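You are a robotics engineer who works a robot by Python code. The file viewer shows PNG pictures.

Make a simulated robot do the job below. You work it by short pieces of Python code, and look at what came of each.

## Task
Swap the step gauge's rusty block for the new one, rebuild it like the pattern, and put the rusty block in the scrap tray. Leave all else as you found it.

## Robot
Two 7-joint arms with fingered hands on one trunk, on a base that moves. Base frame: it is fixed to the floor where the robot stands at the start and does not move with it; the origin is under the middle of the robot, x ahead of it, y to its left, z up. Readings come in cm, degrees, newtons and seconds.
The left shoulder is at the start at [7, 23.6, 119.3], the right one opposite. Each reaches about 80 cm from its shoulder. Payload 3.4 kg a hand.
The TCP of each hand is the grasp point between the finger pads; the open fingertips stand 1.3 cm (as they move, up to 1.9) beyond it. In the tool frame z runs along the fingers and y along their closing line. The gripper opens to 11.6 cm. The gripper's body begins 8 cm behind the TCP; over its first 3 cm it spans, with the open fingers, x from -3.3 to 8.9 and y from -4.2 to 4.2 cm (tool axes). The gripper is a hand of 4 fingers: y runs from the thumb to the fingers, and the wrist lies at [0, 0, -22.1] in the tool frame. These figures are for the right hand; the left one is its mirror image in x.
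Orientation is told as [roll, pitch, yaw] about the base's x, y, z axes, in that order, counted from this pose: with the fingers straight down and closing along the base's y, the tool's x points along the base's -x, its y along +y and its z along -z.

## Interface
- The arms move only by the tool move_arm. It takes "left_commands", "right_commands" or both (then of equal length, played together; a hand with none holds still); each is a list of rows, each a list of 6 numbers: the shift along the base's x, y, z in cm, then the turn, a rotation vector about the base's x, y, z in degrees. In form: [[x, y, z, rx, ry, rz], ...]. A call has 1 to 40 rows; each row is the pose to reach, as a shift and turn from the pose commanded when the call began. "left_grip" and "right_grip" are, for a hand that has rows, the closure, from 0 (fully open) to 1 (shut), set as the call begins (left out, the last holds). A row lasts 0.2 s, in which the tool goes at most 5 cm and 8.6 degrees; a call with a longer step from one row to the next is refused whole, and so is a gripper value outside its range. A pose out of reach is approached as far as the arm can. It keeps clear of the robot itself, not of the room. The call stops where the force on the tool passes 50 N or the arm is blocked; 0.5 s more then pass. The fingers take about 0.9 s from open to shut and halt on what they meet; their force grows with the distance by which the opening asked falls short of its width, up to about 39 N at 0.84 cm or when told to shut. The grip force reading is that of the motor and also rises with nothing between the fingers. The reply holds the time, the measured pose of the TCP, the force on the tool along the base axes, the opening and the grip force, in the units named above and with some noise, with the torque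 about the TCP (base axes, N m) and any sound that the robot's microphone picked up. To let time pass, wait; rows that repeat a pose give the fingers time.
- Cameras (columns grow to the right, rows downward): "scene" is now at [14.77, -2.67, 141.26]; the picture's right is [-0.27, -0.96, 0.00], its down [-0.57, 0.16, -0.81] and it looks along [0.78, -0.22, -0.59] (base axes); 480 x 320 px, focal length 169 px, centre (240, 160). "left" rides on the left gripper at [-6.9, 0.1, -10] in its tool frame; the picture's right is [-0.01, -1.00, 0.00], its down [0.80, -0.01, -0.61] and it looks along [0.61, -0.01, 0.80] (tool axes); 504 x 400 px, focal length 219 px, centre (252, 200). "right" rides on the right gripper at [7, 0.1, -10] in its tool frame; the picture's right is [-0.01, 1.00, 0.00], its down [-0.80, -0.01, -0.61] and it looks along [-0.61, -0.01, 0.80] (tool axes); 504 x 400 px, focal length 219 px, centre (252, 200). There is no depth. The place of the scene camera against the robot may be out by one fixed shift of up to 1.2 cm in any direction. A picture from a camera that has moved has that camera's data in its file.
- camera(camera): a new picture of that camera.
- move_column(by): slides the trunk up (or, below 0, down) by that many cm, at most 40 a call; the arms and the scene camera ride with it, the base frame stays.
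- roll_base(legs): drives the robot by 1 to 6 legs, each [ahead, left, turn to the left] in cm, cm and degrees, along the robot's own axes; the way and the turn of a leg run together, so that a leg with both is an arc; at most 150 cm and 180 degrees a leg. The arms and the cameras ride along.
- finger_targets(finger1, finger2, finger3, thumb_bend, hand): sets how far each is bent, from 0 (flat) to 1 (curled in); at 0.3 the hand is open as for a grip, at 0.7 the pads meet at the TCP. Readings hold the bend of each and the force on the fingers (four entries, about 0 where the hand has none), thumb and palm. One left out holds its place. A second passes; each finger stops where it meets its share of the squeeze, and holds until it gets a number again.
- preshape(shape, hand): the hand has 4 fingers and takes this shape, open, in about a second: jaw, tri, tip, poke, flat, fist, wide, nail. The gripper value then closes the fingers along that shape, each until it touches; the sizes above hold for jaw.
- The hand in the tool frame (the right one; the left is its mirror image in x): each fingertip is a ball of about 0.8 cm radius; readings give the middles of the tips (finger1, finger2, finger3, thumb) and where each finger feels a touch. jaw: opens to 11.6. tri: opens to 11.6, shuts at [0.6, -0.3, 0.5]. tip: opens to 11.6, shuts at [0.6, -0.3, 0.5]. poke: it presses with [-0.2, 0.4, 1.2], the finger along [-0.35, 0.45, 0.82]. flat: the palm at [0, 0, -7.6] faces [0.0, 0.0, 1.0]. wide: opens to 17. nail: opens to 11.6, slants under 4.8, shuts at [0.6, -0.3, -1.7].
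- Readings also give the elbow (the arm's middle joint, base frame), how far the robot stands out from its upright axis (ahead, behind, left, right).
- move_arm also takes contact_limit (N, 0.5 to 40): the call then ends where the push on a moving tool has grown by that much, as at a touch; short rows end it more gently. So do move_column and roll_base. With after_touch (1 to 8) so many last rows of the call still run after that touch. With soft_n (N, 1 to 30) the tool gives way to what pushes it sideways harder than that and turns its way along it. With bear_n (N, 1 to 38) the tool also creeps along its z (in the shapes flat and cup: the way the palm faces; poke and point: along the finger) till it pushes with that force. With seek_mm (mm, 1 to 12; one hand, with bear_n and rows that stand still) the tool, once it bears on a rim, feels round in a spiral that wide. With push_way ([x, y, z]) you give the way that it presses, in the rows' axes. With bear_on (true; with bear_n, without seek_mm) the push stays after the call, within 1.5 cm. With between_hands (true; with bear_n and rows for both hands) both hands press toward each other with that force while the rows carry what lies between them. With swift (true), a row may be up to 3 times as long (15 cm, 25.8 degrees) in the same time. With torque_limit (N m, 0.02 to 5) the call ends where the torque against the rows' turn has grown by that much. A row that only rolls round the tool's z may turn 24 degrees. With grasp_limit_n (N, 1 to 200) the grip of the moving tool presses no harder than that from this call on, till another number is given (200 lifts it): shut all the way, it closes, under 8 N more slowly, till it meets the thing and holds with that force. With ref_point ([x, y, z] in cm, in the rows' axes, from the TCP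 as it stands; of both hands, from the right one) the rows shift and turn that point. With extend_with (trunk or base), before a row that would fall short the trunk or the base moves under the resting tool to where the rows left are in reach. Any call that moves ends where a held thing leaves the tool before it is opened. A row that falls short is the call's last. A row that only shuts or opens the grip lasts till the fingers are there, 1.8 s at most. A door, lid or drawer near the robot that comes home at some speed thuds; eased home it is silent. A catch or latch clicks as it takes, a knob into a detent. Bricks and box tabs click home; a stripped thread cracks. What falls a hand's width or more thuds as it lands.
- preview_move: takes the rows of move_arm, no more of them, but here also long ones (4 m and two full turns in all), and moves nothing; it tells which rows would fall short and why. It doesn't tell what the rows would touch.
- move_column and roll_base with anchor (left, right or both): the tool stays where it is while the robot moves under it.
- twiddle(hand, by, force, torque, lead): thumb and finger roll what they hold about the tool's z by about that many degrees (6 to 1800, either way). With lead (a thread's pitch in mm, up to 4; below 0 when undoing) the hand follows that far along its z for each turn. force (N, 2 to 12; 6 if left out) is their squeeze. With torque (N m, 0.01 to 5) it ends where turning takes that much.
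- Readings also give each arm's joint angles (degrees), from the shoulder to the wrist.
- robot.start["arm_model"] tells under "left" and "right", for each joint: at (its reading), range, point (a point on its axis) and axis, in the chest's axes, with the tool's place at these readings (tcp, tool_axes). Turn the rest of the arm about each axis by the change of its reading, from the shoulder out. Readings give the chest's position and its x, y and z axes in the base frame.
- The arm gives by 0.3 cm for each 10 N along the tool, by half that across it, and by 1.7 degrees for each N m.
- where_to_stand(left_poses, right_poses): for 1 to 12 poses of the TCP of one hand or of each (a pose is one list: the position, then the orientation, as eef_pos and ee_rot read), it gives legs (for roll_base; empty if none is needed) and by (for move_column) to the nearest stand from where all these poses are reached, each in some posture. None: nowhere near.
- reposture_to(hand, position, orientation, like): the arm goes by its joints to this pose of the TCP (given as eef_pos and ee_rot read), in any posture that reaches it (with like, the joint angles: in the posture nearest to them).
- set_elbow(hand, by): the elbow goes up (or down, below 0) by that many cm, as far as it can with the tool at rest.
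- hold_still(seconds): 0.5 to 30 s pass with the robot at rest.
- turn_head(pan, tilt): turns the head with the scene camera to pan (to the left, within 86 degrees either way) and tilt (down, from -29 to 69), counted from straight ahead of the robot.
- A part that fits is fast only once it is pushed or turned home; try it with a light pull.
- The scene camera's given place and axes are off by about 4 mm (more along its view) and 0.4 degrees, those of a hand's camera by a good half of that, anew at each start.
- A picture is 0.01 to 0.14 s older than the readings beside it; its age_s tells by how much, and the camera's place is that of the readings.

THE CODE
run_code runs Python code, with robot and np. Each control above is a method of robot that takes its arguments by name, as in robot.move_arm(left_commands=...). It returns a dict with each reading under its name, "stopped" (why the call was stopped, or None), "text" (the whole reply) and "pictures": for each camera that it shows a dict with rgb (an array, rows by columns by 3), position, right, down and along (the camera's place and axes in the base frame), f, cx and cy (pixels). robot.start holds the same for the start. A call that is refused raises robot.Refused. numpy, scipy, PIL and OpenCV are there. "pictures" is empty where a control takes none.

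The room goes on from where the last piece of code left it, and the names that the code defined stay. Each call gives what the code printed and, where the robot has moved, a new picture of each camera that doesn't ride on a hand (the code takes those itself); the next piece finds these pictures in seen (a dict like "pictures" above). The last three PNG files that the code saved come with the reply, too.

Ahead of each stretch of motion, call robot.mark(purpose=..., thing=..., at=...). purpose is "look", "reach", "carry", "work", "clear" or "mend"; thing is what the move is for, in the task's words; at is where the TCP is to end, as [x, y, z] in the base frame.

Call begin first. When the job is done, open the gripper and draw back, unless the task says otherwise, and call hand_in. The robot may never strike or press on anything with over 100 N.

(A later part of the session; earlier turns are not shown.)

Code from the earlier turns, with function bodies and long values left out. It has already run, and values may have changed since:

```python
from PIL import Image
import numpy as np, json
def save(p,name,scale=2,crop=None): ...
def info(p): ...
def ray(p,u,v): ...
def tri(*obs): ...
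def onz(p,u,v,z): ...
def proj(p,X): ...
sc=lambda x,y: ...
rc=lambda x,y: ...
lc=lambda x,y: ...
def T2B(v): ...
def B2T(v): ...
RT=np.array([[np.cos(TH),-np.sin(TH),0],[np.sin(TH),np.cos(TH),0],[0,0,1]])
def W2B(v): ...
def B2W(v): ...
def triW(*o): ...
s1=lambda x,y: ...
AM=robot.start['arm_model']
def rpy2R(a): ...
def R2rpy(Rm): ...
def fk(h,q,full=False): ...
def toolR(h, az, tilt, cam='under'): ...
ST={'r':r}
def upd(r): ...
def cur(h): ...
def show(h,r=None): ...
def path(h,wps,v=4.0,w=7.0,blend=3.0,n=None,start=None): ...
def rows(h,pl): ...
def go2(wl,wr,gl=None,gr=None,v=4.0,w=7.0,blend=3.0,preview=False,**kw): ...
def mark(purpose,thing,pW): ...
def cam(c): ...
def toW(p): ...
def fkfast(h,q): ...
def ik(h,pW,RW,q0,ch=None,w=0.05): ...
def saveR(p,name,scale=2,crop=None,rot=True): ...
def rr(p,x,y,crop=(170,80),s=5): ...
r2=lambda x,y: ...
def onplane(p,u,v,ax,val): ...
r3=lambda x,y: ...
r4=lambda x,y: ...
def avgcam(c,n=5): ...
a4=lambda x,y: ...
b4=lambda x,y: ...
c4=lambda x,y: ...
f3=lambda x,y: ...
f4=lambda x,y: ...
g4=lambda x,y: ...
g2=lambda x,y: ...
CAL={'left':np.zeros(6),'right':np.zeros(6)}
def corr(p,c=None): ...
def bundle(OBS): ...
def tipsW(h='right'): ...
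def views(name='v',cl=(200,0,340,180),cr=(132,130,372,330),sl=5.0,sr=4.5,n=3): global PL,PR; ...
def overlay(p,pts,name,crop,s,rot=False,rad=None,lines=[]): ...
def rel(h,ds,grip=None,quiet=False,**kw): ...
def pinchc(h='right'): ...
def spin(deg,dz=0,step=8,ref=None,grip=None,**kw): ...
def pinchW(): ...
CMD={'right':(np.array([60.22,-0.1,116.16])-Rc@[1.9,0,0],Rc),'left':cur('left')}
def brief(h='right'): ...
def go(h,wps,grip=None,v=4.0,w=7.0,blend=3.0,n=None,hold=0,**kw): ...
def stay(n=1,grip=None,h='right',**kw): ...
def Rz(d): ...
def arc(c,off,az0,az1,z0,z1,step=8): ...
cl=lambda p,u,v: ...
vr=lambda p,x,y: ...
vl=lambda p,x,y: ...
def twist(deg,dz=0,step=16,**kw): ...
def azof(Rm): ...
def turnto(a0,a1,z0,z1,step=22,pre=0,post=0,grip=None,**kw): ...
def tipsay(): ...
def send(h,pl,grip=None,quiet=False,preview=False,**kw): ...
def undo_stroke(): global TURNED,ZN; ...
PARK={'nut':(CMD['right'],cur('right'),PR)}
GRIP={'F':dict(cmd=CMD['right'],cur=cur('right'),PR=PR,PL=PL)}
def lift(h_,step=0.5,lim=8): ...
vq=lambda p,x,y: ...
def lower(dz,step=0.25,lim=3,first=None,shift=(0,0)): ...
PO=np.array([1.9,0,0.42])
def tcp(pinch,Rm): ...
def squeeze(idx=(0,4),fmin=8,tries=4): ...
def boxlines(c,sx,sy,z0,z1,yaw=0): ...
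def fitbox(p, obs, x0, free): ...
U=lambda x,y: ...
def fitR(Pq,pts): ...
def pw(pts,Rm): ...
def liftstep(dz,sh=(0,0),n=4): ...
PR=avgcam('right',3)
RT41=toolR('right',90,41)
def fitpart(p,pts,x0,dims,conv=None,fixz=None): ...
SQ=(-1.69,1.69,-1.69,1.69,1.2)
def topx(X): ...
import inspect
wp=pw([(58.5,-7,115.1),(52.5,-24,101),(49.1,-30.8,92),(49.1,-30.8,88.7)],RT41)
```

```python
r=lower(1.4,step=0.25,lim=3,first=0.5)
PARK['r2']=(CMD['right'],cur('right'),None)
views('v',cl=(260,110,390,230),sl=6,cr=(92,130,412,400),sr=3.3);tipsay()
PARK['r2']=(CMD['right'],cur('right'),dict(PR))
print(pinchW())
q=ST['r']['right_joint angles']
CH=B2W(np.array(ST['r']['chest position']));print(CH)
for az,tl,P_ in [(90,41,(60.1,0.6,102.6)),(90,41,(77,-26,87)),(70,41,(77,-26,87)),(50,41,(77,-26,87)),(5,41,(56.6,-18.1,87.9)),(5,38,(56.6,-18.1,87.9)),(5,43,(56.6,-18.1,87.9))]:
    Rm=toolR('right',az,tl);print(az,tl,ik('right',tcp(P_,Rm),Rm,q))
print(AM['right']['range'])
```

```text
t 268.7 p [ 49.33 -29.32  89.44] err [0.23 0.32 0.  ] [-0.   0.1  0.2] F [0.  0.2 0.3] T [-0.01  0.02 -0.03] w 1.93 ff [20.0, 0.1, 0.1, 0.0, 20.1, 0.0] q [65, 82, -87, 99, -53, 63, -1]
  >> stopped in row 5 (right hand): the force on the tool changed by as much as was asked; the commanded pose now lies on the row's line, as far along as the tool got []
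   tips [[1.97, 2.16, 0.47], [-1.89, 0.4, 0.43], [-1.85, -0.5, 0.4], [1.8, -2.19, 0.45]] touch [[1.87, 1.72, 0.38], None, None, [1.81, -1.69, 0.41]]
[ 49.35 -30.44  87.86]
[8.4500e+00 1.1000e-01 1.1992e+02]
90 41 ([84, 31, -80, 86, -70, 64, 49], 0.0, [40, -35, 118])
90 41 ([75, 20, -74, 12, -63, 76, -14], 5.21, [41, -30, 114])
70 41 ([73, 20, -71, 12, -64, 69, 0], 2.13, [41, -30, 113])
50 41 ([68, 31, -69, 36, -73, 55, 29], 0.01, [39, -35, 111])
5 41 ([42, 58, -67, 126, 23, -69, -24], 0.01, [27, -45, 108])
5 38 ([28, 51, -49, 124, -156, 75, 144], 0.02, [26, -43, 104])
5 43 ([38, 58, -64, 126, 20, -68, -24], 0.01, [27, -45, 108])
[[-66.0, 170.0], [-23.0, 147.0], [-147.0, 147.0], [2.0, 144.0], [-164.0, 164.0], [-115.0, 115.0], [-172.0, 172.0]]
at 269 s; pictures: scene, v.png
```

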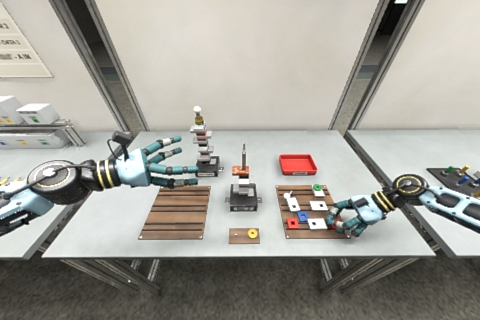

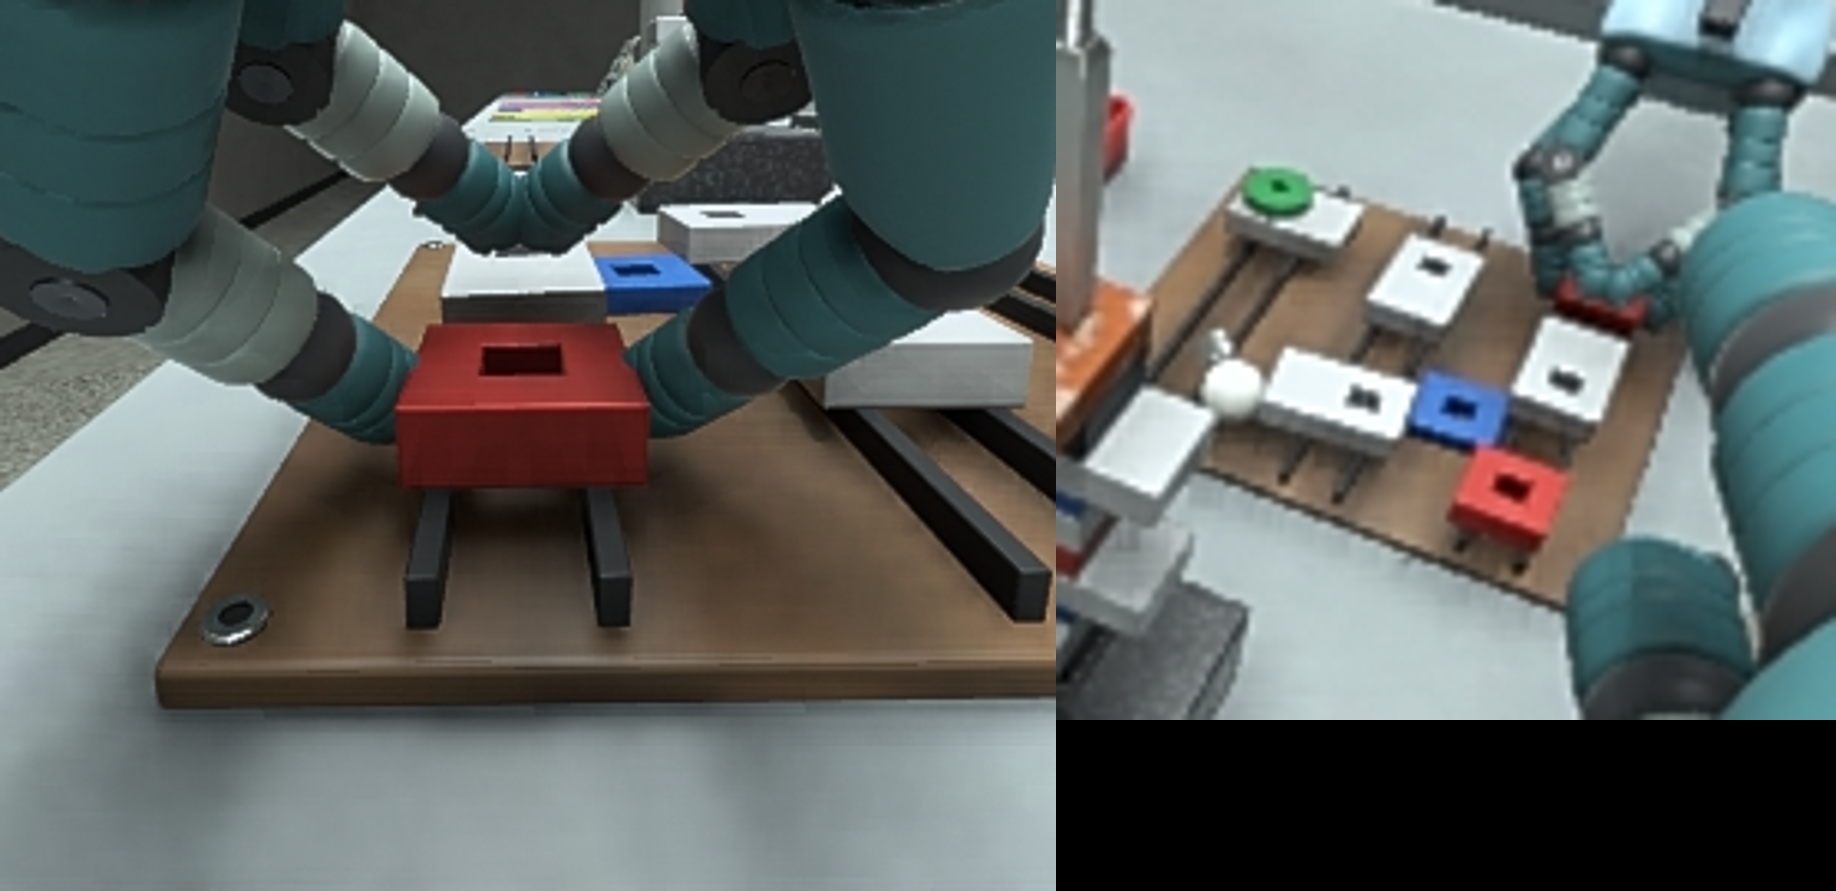

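```python
p0=CMD['right'][0]+RT41@PO
mark('clear','second red spacer',tcp(p0+[0,0,4],RT41))
stay(2,grip=0.62,quiet=True)
mark('reach','rusty block',tcp((60.1,0.6,102.6),RT41))
wp=pw([p0+[0,0,4],(57,-17,101.5),(60.1,-8.5,104.6),(60.1,-3.5,104.2),(60.1,0.55,103.5)],RT41)
if go('right',wp,v=3.6,blend=2.5,preview=True):
    go('right',wp,v=3.6,blend=2.5,hold=1)
    views('v');tipsay();print(tipsW())
```

```text
every row is in reach
t 274.0 p [ 60.28   2.1  104.96] err [ 0.18  0.39 -0.1 ] [-0.   0.1  0.2] F [0.4 1.5 0.7] T [-0.03 -0.02  0.01] w 4.46 ff [0.0, 0.0, 0.0, 0.1, 0.0, 0.0] q [87, 32, -82, 87, -68, 63, 50]
   tips [[1.93, 2.97, 0.46], [-1.94, 3.07, 0.5], [-1.89, -2.95, 0.46], [1.73, -3.04, 0.51]] touch None
[[ 57.31   0.94 103.35]
 [ 57.2    3.89 105.86]
 [ 63.22   3.84 105.85]
 [ 63.32   1.14 103.44]]
at 274 s; pictures: scene, v.png
```

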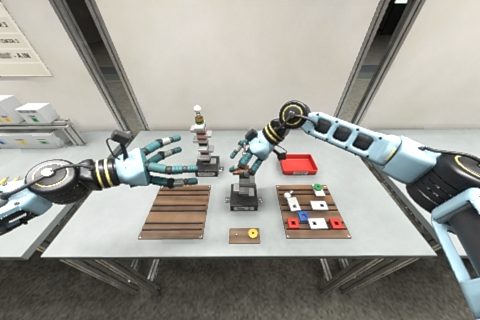

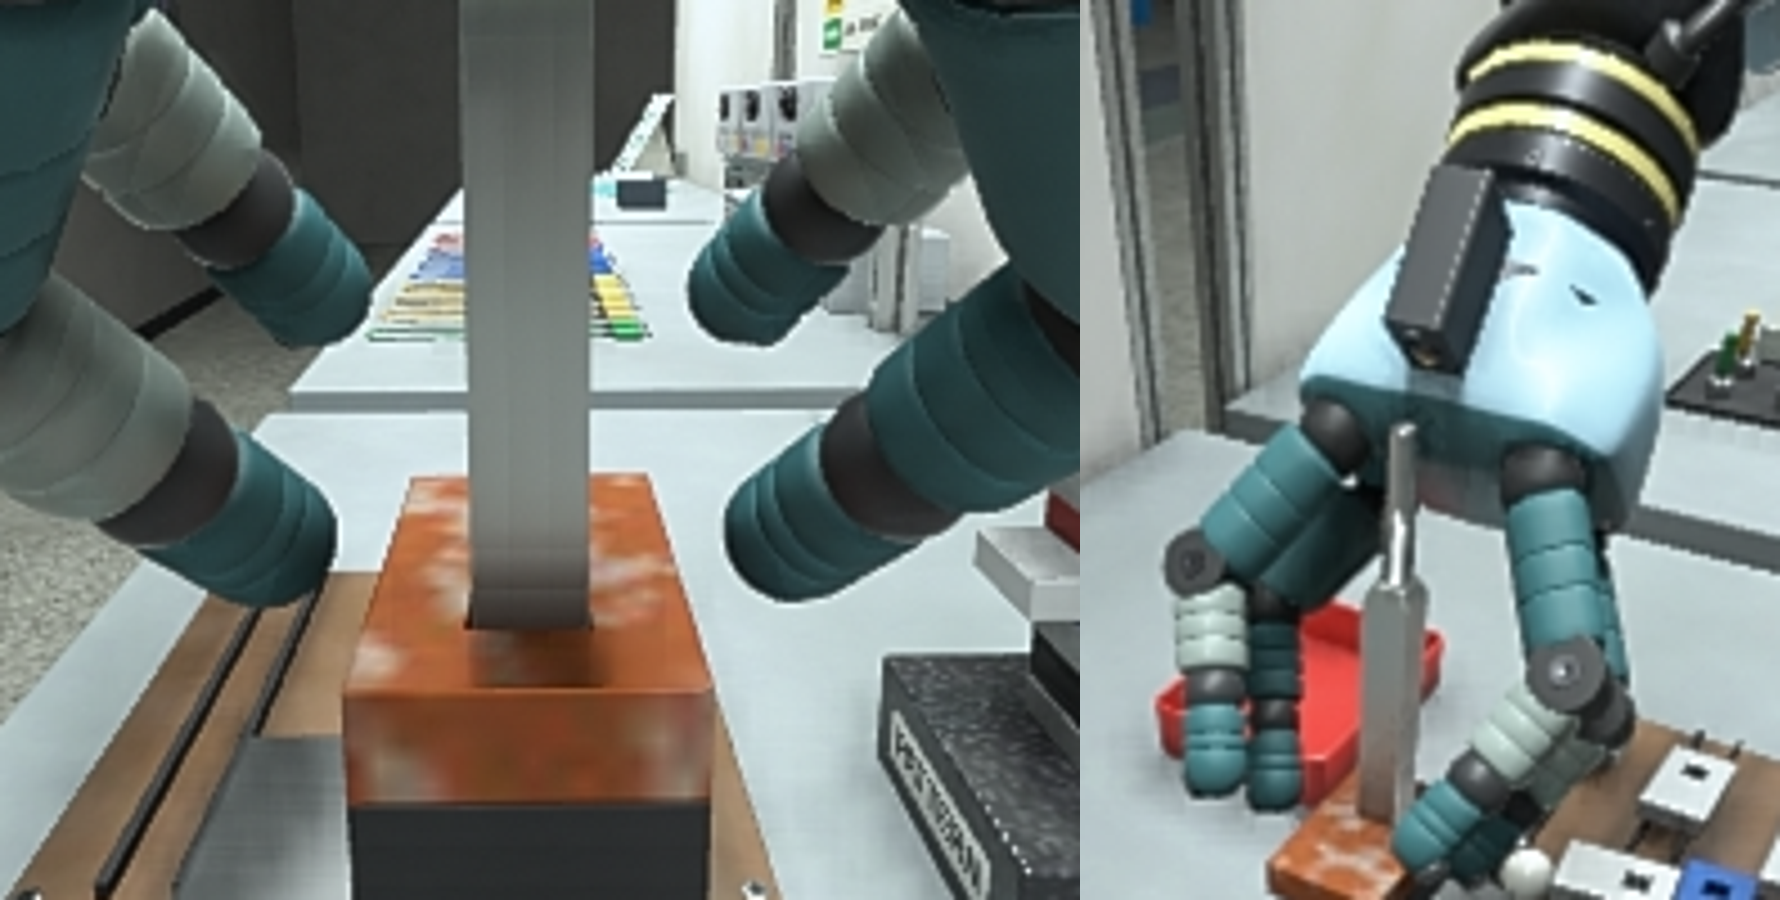

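```python
BK=(-1.69,1.69,-1.69,3.69,1.2)
x=fitpart(PR,{(-1,-1,1):(343,693),(1,-1,1):(713,689),(-1,-1,0):(347,806),(1,-1,0):(712,802),(-1,1,1):(412,478),(1,1,1):(648,475)},[60.15,0,103.2,0],BK)
p,Rm=cur('right');print('pinch reading',p+Rm@PO)
for k in ['r2','r1']:
    pass
# same fit for r2 as held (reference for mid-height)
g=GRIP['r2']['up']
x2=fitpart(g,{(-1,-1,1):(357,555),(1,-1,1):(699,552),(-1,-1,0):(361,667),(1,-1,0):(697,663),(-1,1,1):(402,448),(1,1,1):(659,443)},[60.15,0,115.6,0],SQ)
M=np.c_[g['right'],g['down'],g['along']]
print('cam r2',g['position'],'cam now',PR['position'])
print('r2 rel cam',x2[:3]-g['position'],'rusty rel cam',x[:3]-PR['position'])
sc=avgcam('scene',4);sc['h']='scene'
Image.fromarray(sc['rgb'].astype(np.uint8)).crop((260,135,360,245)).resize((900,990),Image.BICUBIC).save('s.png')
print(CAL.keys())
```

```text
fit [ 6.0130e+01 -6.0000e-02  1.0314e+02  4.0000e-02] res [ 0.1  0.4 -0.2  0.2 -0.3 -0.3  0.4 -0.4 -0.2  0.2  0.3 -0.1]
pinch reading [ 60.27880835   0.94357946 103.3965103 ]
  fit [ 6.0200e+01 -1.7000e-01  1.1584e+02 -1.0000e-01] res [-0.  -0.3 -0.  -0.3 -0.3  0.   0.2 -0.2 -0.1  0.9  0.3  0.3]
cam r2 [ 60.24188818 -10.76554728 119.67      ] cam now [ 60.14737406  -9.6952356  107.84      ]
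r2 rel cam [-0.03998526 10.59940011 -3.83314001] rusty rel cam [-0.01860413  9.63740063 -4.69564079]
dict_keys(['left', 'right'])
at 274 s; pictures: s.png
```

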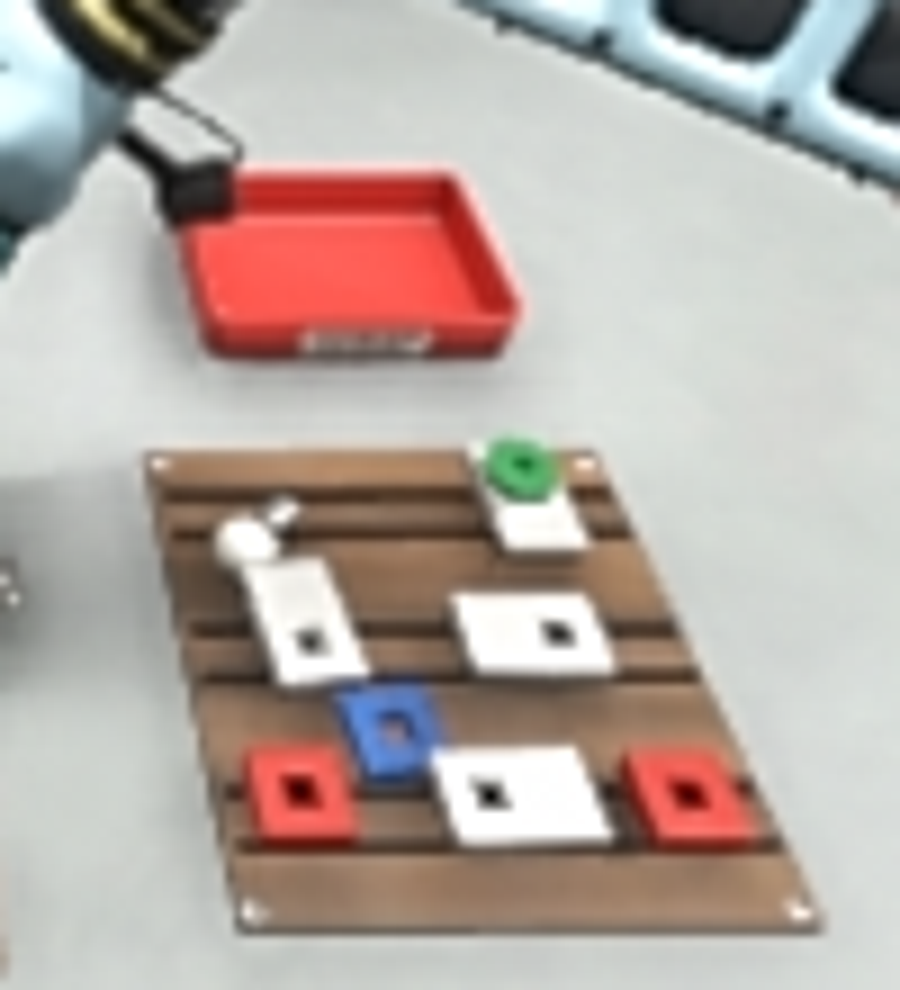

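```python
S_=lambda x,y:(260+x/9,135+y/9)
for nm,uv,z in [('bl',(210,358),86),('br',(503,358),86),('rim nl',(203,322),88.7),('rim nr',(520,312),88.7),('rim fr',(455,175),88.7),('floor fr',(440,212),86.3),('board fl',(143,452),86.6),('board fr',(600,450),86.6),('board nl',(238,930),86.6),('board nr',(822,930),86.6)]:
    print(nm,onplane(sc,*S_(*uv),2,z))
p0=CMD['right'][0]
send('right',[(p0+[0.0,-0.05*i/3,-0.88*i/3],RT41) for i in (1,2,3)],contact_limit=5)
stay(5,grip=1,grasp_limit_n=26)
print(squeeze(fmin=18));brief()
views('v');tipsay()
GRIP['rusty']=dict(cmd=CMD['right'],cur=cur('right'),PR=dict(PR),PL=dict(PL))
```

```text
bl [ 73.94 -18.54  86.  ]
br [ 74.   -32.87  86.  ]
rim nl [ 73.76 -17.7   88.7 ]
rim nr [ 74.49 -33.04  88.7 ]
rim fr [ 84.67 -33.04  88.7 ]
floor fr [ 84.42 -32.83  86.3 ]
board fl [ 67.54 -14.19  86.6 ]
board fr [ 67.74 -35.05  86.6 ]
board nl [ 46.08 -14.21  86.6 ]
board nr [ 46.15 -34.69  86.6 ]
t 275.2 p [ 60.15   1.99 103.99] err [ 0.05  0.33 -0.19] [-0.1  0.1  0.2] F [ 0.2  0.4 -1. ] T [0.   0.   0.03] w 4.46 ff [0.0, 0.0, 0.0, 0.0, 0.0, 0.0] q [86, 32, -82, 87, -68, 62, 49]
t 277.6 p [ 60.2    2.   103.96] err [ 0.1   0.34 -0.22] [-0.   0.2  0.2] F [ 0.2 -0.1  0.3] T [ 0.02 -0.03  0.04] w 1.87 ff [23.9, 0.1, 0.0, 0.0, 25.6, 0.0] q [86, 32, -82, 87, -68, 62, 49]
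True
t 277.6 p [ 60.2    2.   103.96] err [ 0.1   0.34 -0.22] [-0.   0.2  0.2] F [ 0.2 -0.1  0.3] T [ 0.02 -0.03  0.04] w 1.87 ff [23.9, 0.1, 0.0, 0.0, 25.6, 0.0] q [86, 32, -82, 87, -68, 62, 49]
   tips [[1.9, 2.27, 0.37], [-1.9, 0.47, 0.42], [-1.84, -0.39, 0.4], [1.86, -2.07, 0.44]] touch [[1.87, 1.73, 0.32], None, None, [1.82, -1.58, 0.29]]
at 278 s; pictures: scene, v.png
```

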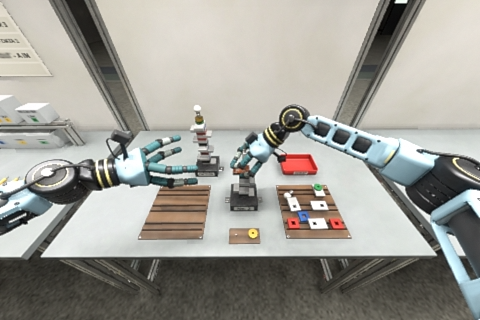

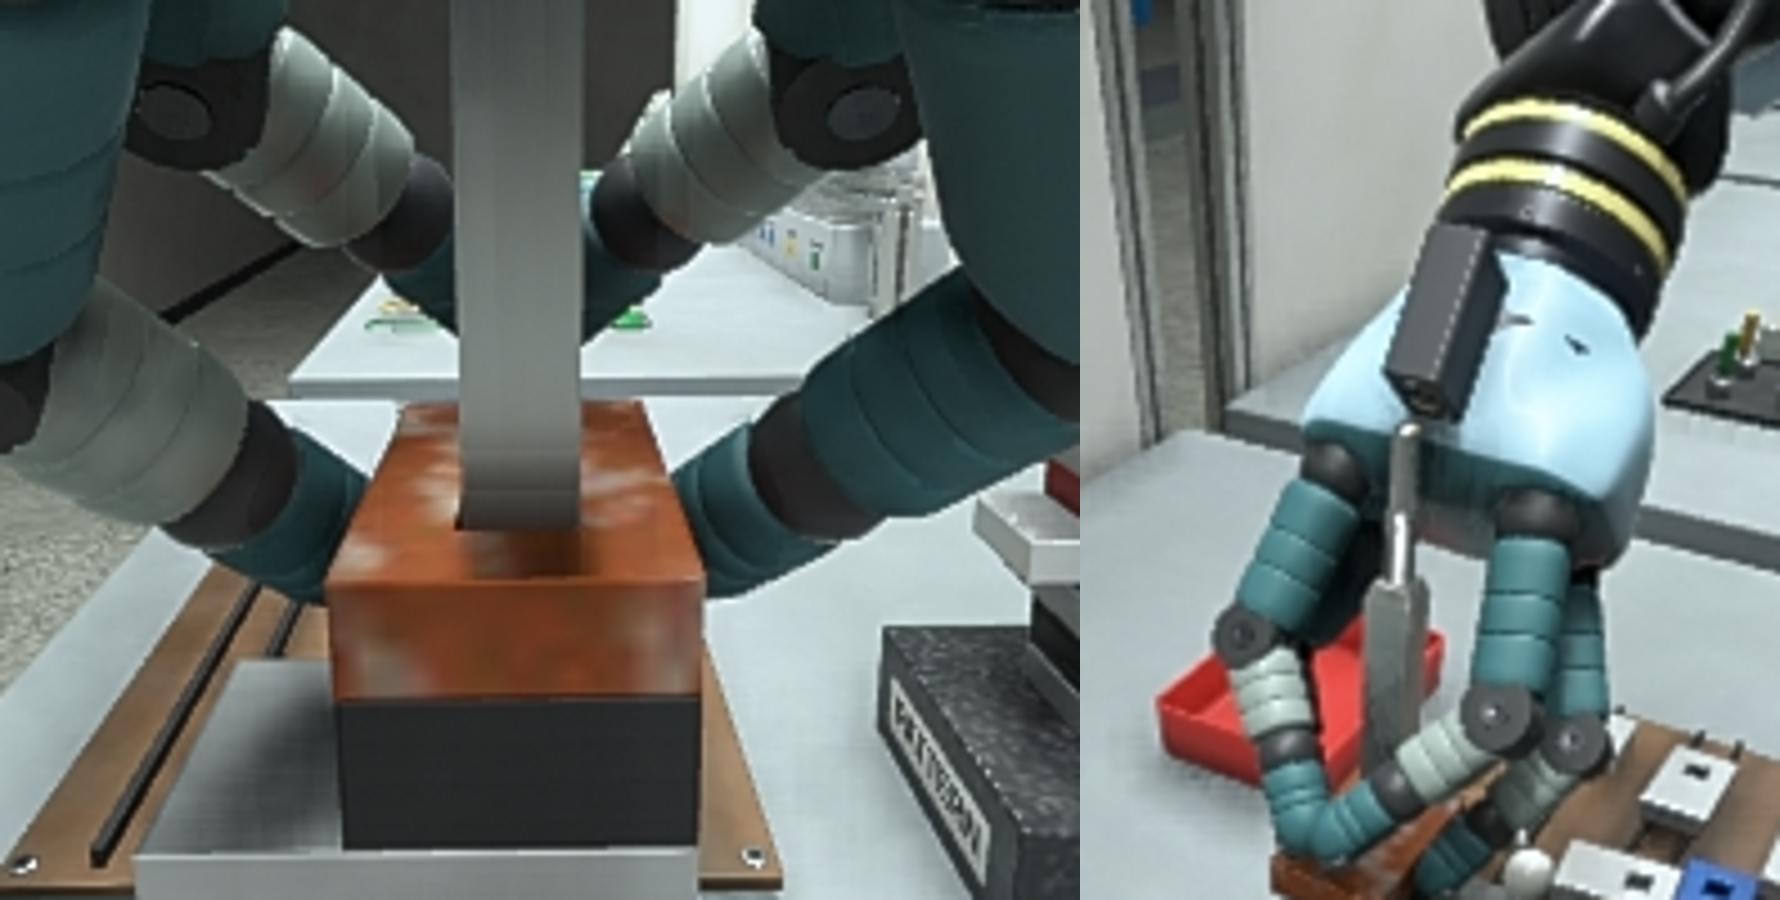

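```python
mark('carry','rusty block',tcp((78.5,-24.5,87.0),toolR('right',45,35)))
r=liftstep(2.0,sh=(-0.03,0),n=4)
views('v');tipsay()
```

```text
t 278.9 p [ 60.23   2.   106.08] err [ 0.16  0.34 -0.1 ] [-0.   0.1  0.3] F [ 1.6 -0.1 -1.8] T [ 0.01 -0.01  0.08] w 1.87 ff [23.8, 0.1, 0.0, 0.1, 25.4, 0.1] q [88, 32, -81, 87, -67, 64, 50]
   tips [[1.9, 2.27, 0.37], [-1.9, 0.47, 0.42], [-1.84, -0.39, 0.4], [1.86, -2.07, 0.44]] touch [[1.89, 1.84, 0.39], None, None, [1.83, -1.6, 0.37]]
at 279 s; pictures: scene, v.png
```

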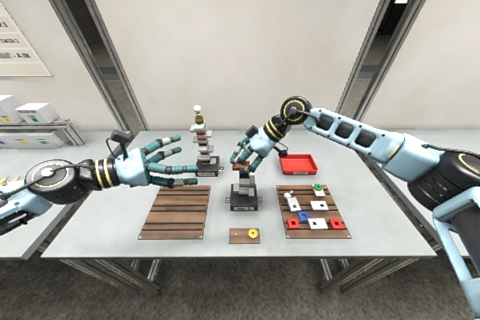

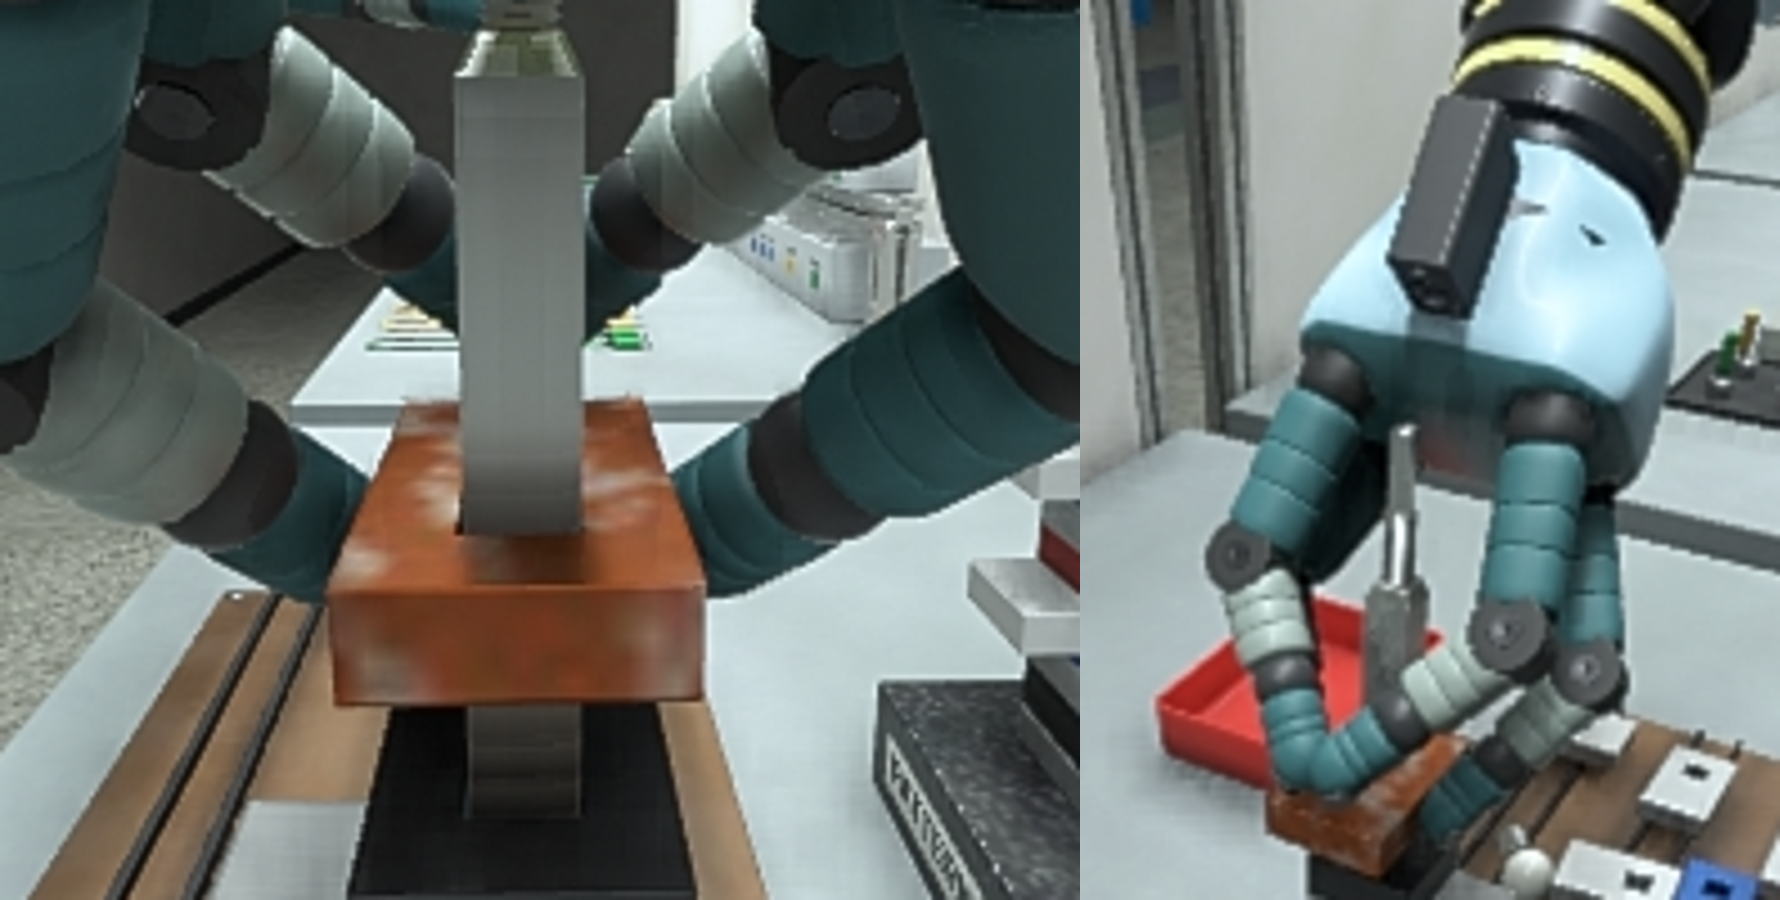

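```python
r=liftstep(4.6,sh=(0.09,0),n=6)
ff=ST['r']['right_finger forces'];F=RT.T@np.array(ST['r']['right_mean force'])
if min(ff[0],ff[4])>15 and np.hypot(F[0],F[1])<3:
    r=liftstep(6.0,n=7)
views('v');tipsay();GRIP['rusty']['up']=dict(PR)
```

```text
t 280.6 p [ 60.22   2.04 110.73] err [ 0.06  0.38 -0.05] [-0.1  0.1  0.2] F [-1.   0.3 -1.9] T [0.02 0.02 0.  ] w 1.87 ff [25.3, 0.1, 0.1, 0.0, 24.0, 0.0] q [92, 31, -79, 84, -65, 69, 52]
t 282.5 p [ 60.18   2.02 116.7 ] err [ 0.02  0.37 -0.08] [-0.1  0.1  0.2] F [ 0.2 -0.2 -1.2] T [ 0.03 -0.01 -0.02] w 1.87 ff [24.7, 0.1, 0.0, 0.0, 24.7, 0.0] q [98, 29, -77, 80, -62, 74, 53]
   tips [[1.9, 2.27, 0.37], [-1.9, 0.47, 0.42], [-1.84, -0.39, 0.4], [1.8, -2.08, 0.41]] touch [[1.91, 1.8, 0.4], None, None, [1.75, -1.66, 0.39]]
at 283 s; pictures: scene, v.png
```

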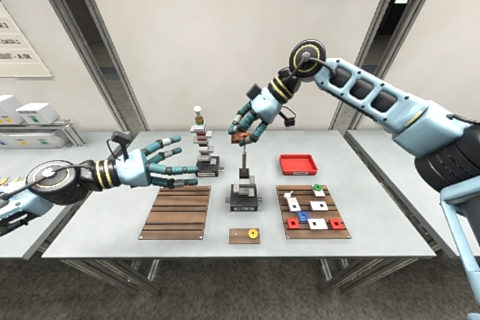

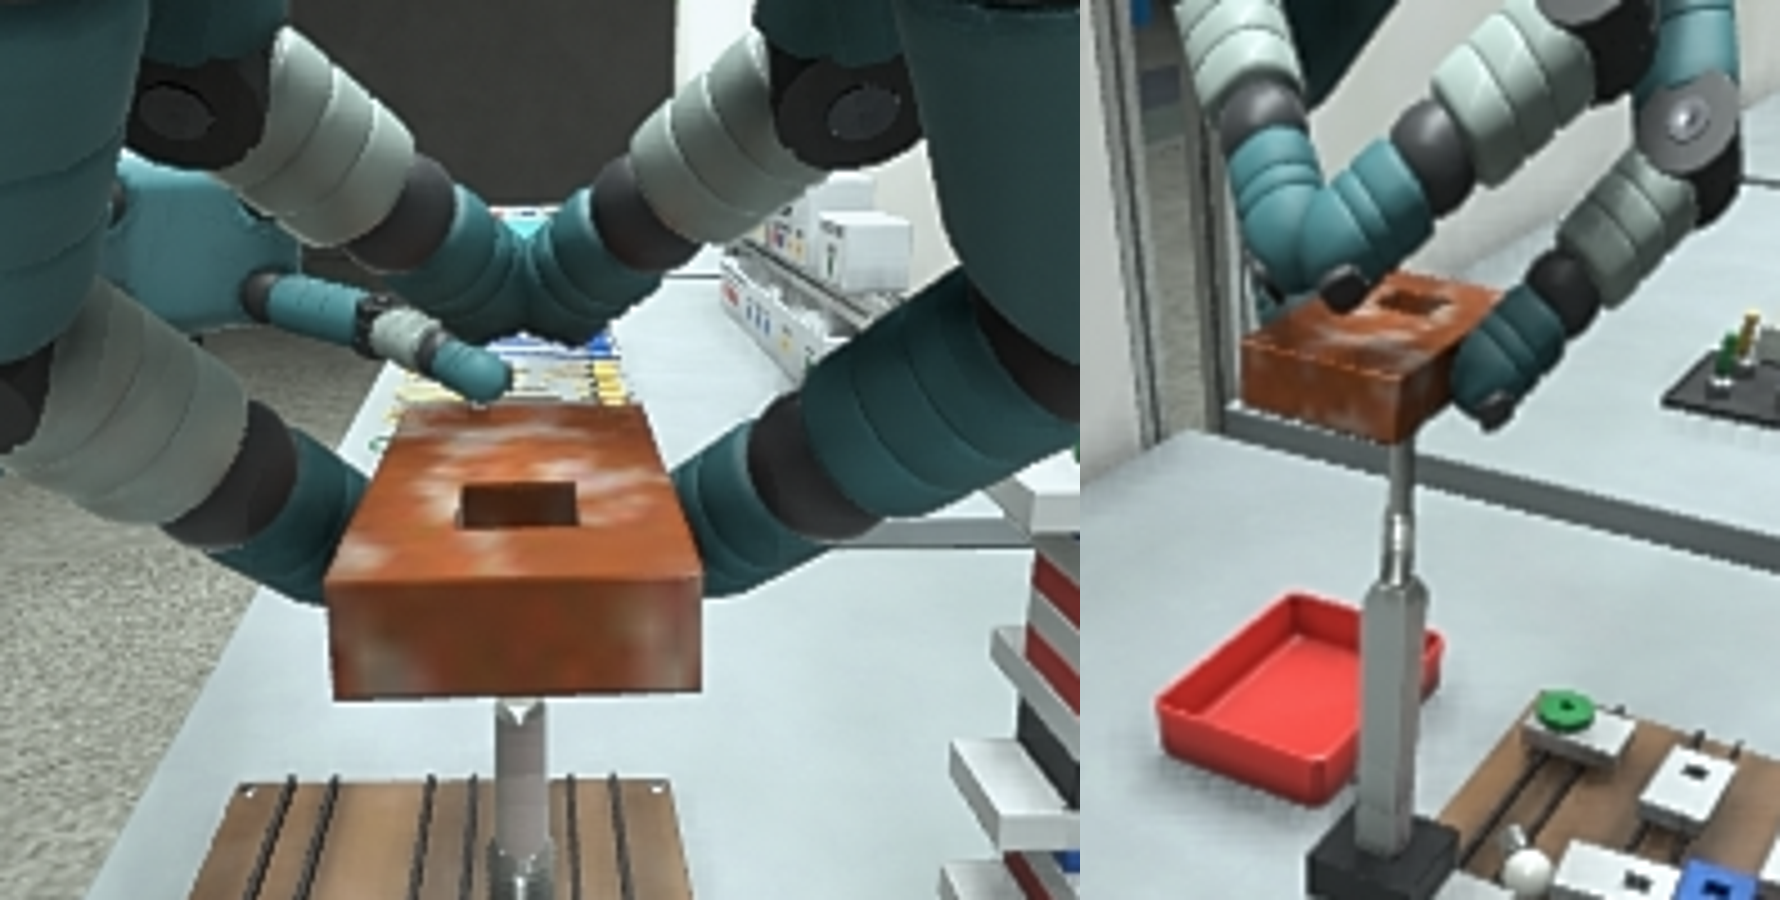

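```python
vL=lambda p,x,y:(corr(p),200+(x-1080)/5,y/5)
for nm,uv,z in [('far-left rim',(1158,697),88.7),('far-right rim',(1297,595),88.7),('near-left rim',(1318,763),88.7),('near-left bottom',(1315,805),86),('far-left bottom',(1165,752),86)]:
    print(nm,onplane(*vL(PL,*uv),2,z))
RTR=toolR('right',35,37)
TR=np.array([78.5,-24.5,87.0])
wp=[(tcp((62.5,-6,115.3),RT41),RT41),(tcp((73,-19,102),toolR('right',55,39)),toolR('right',55,39)),(tcp(TR+[0,0,6],RTR),RTR),(tcp(TR+[0,0,1.3],RTR),RTR)]
print(go('right',wp+[(tcp(TR,RTR),RTR)],v=2.8,preview=True))
```

```text
far-left rim [ 84.69 -19.38  88.7 ]
far-right rim [ 84.11 -33.41  88.7 ]
near-left rim [ 73.72 -18.61  88.7 ]
near-left bottom [ 73.84 -18.46  86.  ]
far-left bottom [ 83.77 -18.28  86.  ]
every row is in reach
True
at 283 s; pictures: scene
```

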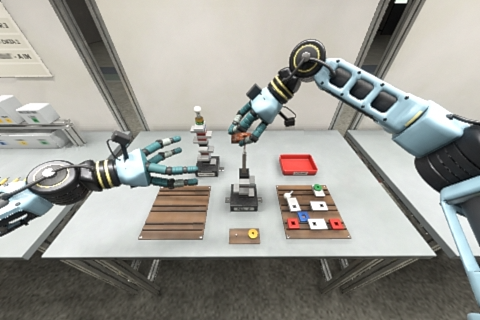

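```python
TR=np.array([78.7,-25.2,87.0])
mark('carry','rusty block',tcp(TR,RTR))
wp=[(tcp((62.5,-6,115.3),RT41),RT41),(tcp((73,-19,102),toolR('right',55,39)),toolR('right',55,39)),(tcp(TR+[0,0,6],RTR),RTR),(tcp(TR+[0,0,1.3],RTR),RTR)]
go('right',wp,v=2.8,hold=1)
views('v',cl=(200,100,300,180),sl=7,cr=(92,130,412,400),sr=3.3);tipsay()
```

```text
t 287.5 p [ 79.81 -24.28  89.73] err [ 0.07  0.19 -0.05] [0.1 0.1 0.3] F [ 0.2  0.2 -1. ] T [ 0.02 -0.03  0.  ] w 1.87 ff [24.4, 0.2, 0.0, 0.0, 24.3, 0.0] q [75, 33, -85, 46, -78, 45, 58]
   tips [[1.9, 2.27, 0.37], [-1.9, 0.47, 0.42], [-1.84, -0.39, 0.4], [1.89, -2.1, 0.43]] touch [[1.93, 1.77, 0.38], None, None, [1.89, -1.65, 0.35]]
at 287 s; pictures: scene, v.png
```

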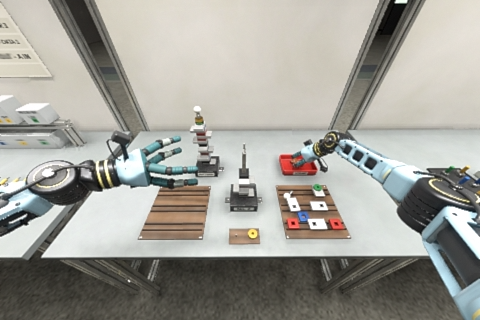

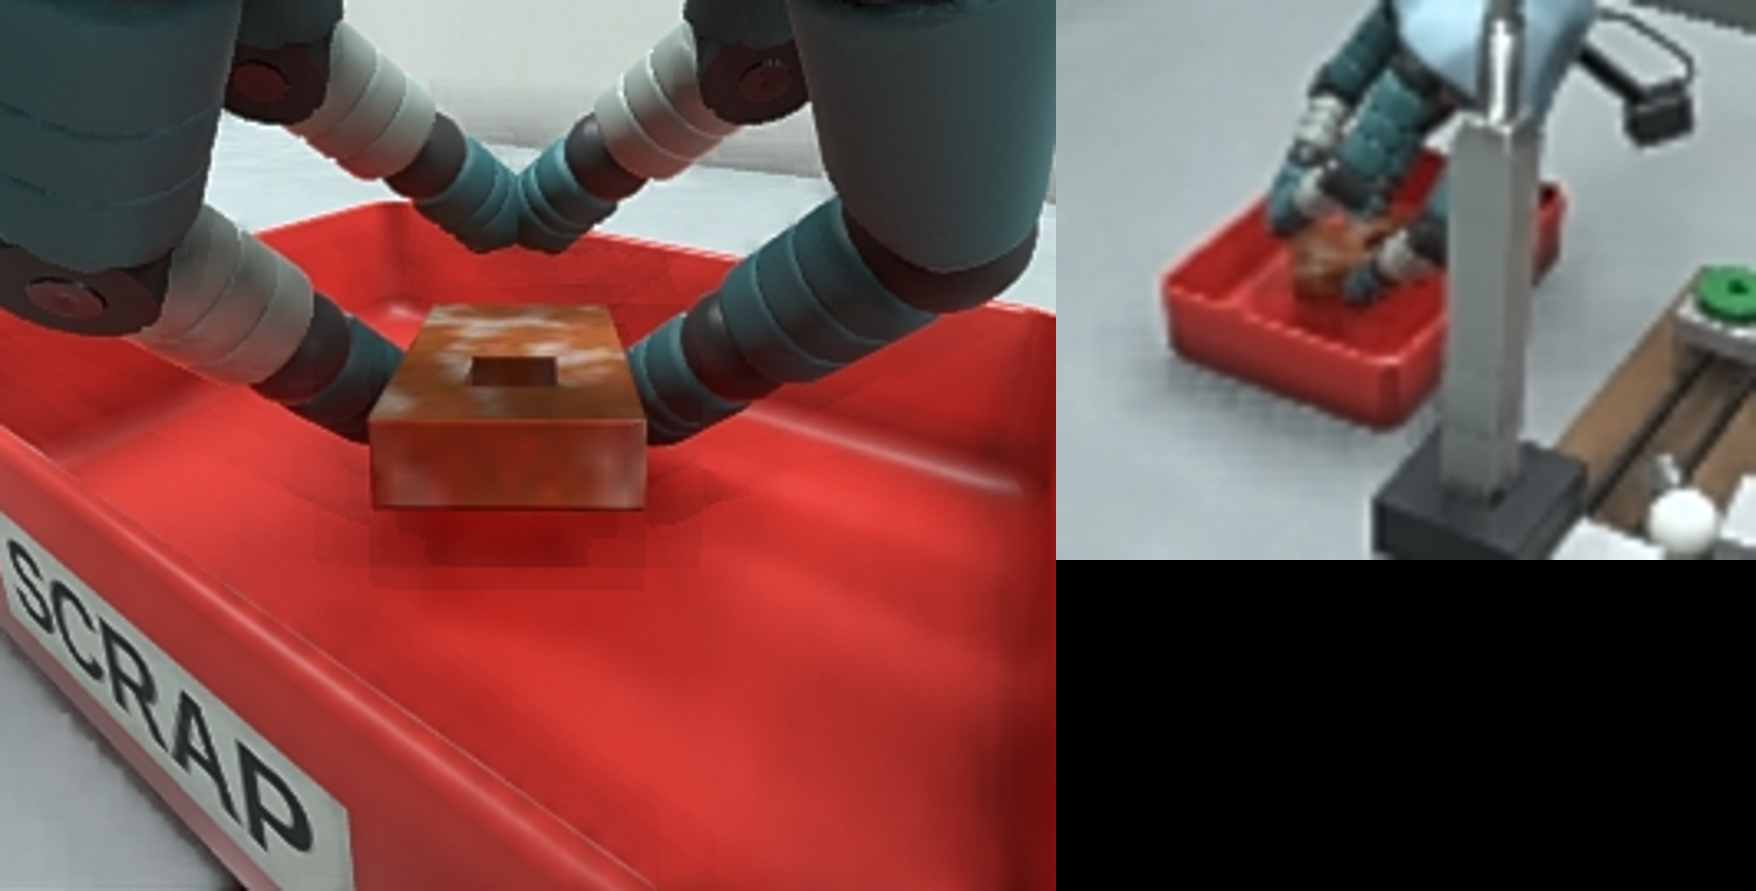

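```python
r=lower(1.8,step=0.3,lim=3,first=0.6)
print(pinchW())
p0=CMD['right'][0]+RTR@PO
RN=toolR('right',5,41)
NP=np.array([56.7,-18.3,87.9])
Rm1=toolR('right',20,39)
wpA=[(tcp(p0+[0,0,5.5],RTR),RTR),(tcp((66,-21,95),Rm1),Rm1),(tcp(NP+[0,0,5],RN),RN),(tcp(NP+[0,0,1.5],RN),RN)]
print(go('right',wpA+[(tcp(NP,RN),RN)],v=3.6,preview=True))
Rm2=toolR('right',45,41)
wpB=[(tcp(NP,RN),RN),(tcp(NP+[0,0,5],RN),RN),(tcp((59,-13,106),Rm2),Rm2),(tcp((60.1,-6,115.3),RT41),RT41),(tcp((60.1,0.5,115.3),RT41),RT41),(tcp((60.1,0.5,102.6),RT41),RT41)]
print(go('right',wpA+wpB,v=10,w=20,preview=True))
q=ST['r']['right_joint angles']
for p_,R_ in path('right',wpA+wpB,v=8,w=15,start=CMD['right']):
    q,e,el=ik('right',p_,R_,q);print(np.round(p_,1),q,e,el)
```

```text
t 288.9 p [ 79.8  -24.2   88.91] err [0.07 0.27 0.  ] [-0.1  0.1  0.4] F [-0.3 -0.5 -0.7] T [-0.06 -0.02  0.  ] w 1.88 ff [25.1, 0.0, 0.0, 0.0, 26.0, 0.0] q [74, 32, -85, 44, -77, 45, 57]
  >> stopped in row 4 (right hand): the force on the tool changed by as much as was asked; the commanded pose now lies on the row's line, as far along as the tool got []
[ 78.715 -24.87   87.45 ]
every row is in reach
True
every row is in reach
True
[ 79.6 -24.4  92.4] [73, 34, -76, 48, -87, 50, 62] 0.0 [39, -36, 114]
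[ 74.5 -22.9  95.3] [73, 48, -78, 79, -102, 50, 91] 0.0 [35, -42, 115]
[ 67.5 -20.7  96.2] [63, 57, -69, 105, -122, 57, 120] 0.01 [31, -45, 113]
[ 60.6 -18.9  95.1] [39, 56, -50, 124, -144, 72, 139] 0.02 [28, -45, 108]
[ 57.9 -18.2  91.2] [25, 51, -45, 127, -158, 75, 143] 0.03 [25, -43, 104]
[ 58.  -17.6  95.6] [36, 55, -48, 130, -148, 77, 142] 0.02 [27, -45, 107]
[ 58.7 -15.6 100.1] [53, 61, -57, 128, -130, 69, 132] 0.02 [29, -46, 112]
[ 59.4 -13.5 104.7] [74, 62, -70, 123, -110, 61, 116] 0.01 [30, -46, 117]
[ 59.8 -11.4 108.6] [85, 59, -75, 115, -92, 60, 97] 0.0 [32, -46, 119]
[ 59.9  -9.1 111.5] [90, 54, -76, 106, -78, 63, 78] 0.0 [34, -44, 121]
[ 60.   -6.9 114.3] [96, 47, -78, 95, -65, 69, 61] 0.0 [36, -41, 123]
[ 60.1  -3.7 116.7] [101, 37, -82, 83, -56, 74, 49] 0.0 [38, -38, 125]
[ 60.1   1.4 115. ] [99, 30, -82, 81, -59, 71, 51] 0.0 [40, -35, 124]
[ 60.1   1.7 107.8] [89, 31, -80, 85, -67, 66, 50] 0.0 [40, -35, 120]
[ 60.1   1.7 104.2] [83, 32, -80, 86, -70, 64, 49] 0.0 [40, -35, 118]
at 289 s; pictures: scene
```

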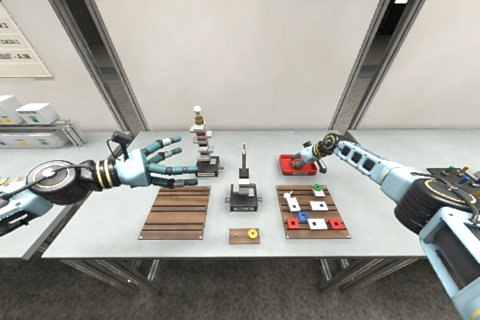

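```python
views('v',cl=(200,100,300,180),sl=7,cr=(92,130,412,400),sr=3.3)
print(ST['r']['text'][:900])
```

```text
t: 288.9
left_eef_pos: [70.58, 11.45, 114.07]
left_ee_rot: [0.7, -79.8, -80.2]
left_force: [0.0, -0.1, 0.2]
left_wrist_torque: [0.01, 0.02, -0.02]
left_grip_width: 11.61
left_finger_force: 0.1
left_shape: jaw
left_bend: [0.3, 0.3, 0.3, 0.3]
left_finger forces: [0.0, 0.0, 0.0, 0.0, 0.1, 0.0]
left_fingertips: [[-1.92, 6.72, 0.5], [1.91, 6.62, 0.54], [1.92, -6.6, 0.48], [-1.85, -6.57, 0.42]]
left_joint angles: [115.0, 92.9, -118.4, 133.0, -27.4, 21.2, -158.2]
left_elbow: [48.6, 57.81, 119.48]
right_eef_pos: [82.68, -34.55, 88.91]
right_ee_rot: [0.0, -36.9, 15.8]
right_force: [-0.5, -0.4, -0.7]
right_wrist_torque: [-0.06, 0.0, 0.0]
right_grip_width: 1.88
right_finger_force: 25.5
right_shape: jaw
right_bend: [0.6, 0.71, 0.72, 0.6]
right_finger forces: [25.1, 0.0, 0.0, 0.0, 26.0, 0.0]
right_fingertips: [[1.9, 2.27, 0.37], [-1.9, 0.47, 0.42], [-1.84, -0.39, 0.4], [1.89, -2.1, 0.43]]
right_touch
at 289 s; pictures: v.png
```

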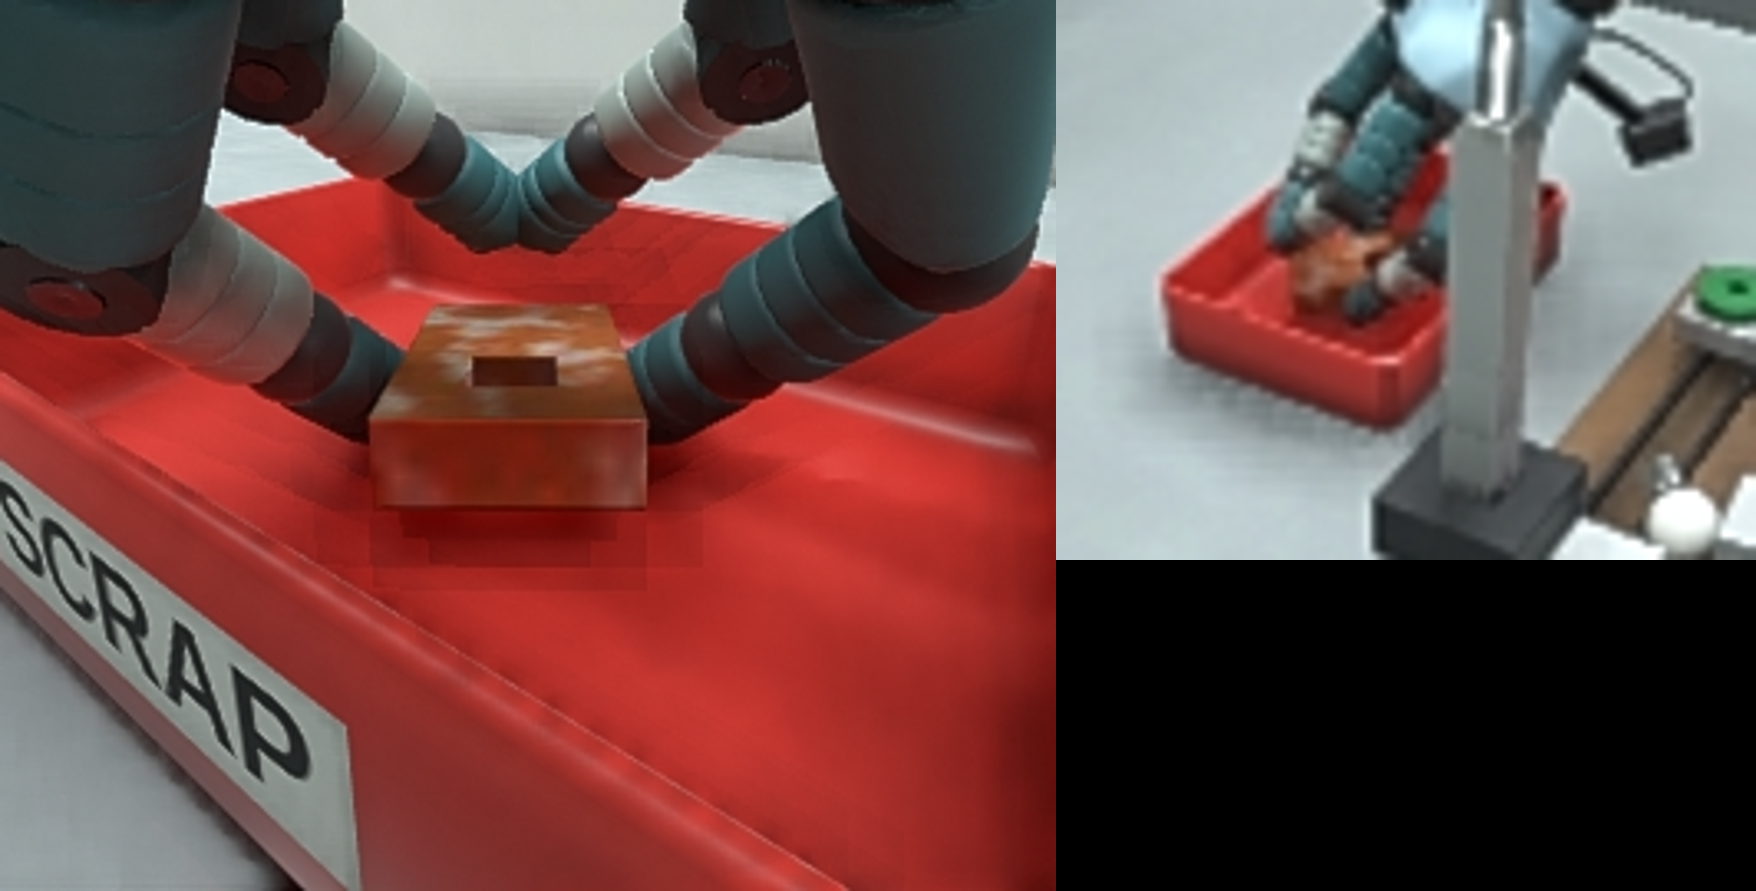

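```python
mark('clear','rusty block',tcp(p0+[0,0,5.5],RTR))
stay(2,grip=0.60,quiet=True)
mark('reach','new block',tcp(NP,RN))
go('right',wpA,v=3.6,w=7,blend=2.5,hold=1)
views('v',cl=(230,100,370,220),sl=5.5);tipsay();print(tipsW())
```

```text
t 293.4 p [ 57.89 -17.94  90.85] err [ 0.04  0.26 -0.11] [0.1 0.1 0.3] F [ 1.2  0.2 -0.3] T [-0.01 -0.03  0.01] w 4.73 ff [0.0, 0.0, 0.1, 0.0, 0.1, 0.0] q [74, 61, -98, 128, -152, 63, 169]
   tips [[1.94, 3.3, 0.51], [-1.9, 3.17, 0.52], [-1.79, -3.09, 0.49], [1.92, -3.1, 0.39]] touch None
[[ 56.46 -14.76  89.2 ]
 [ 59.37 -14.62  91.71]
 [ 59.84 -20.86  91.65]
 [ 56.99 -21.13  89.29]]
at 293 s; pictures: scene, v.png
```

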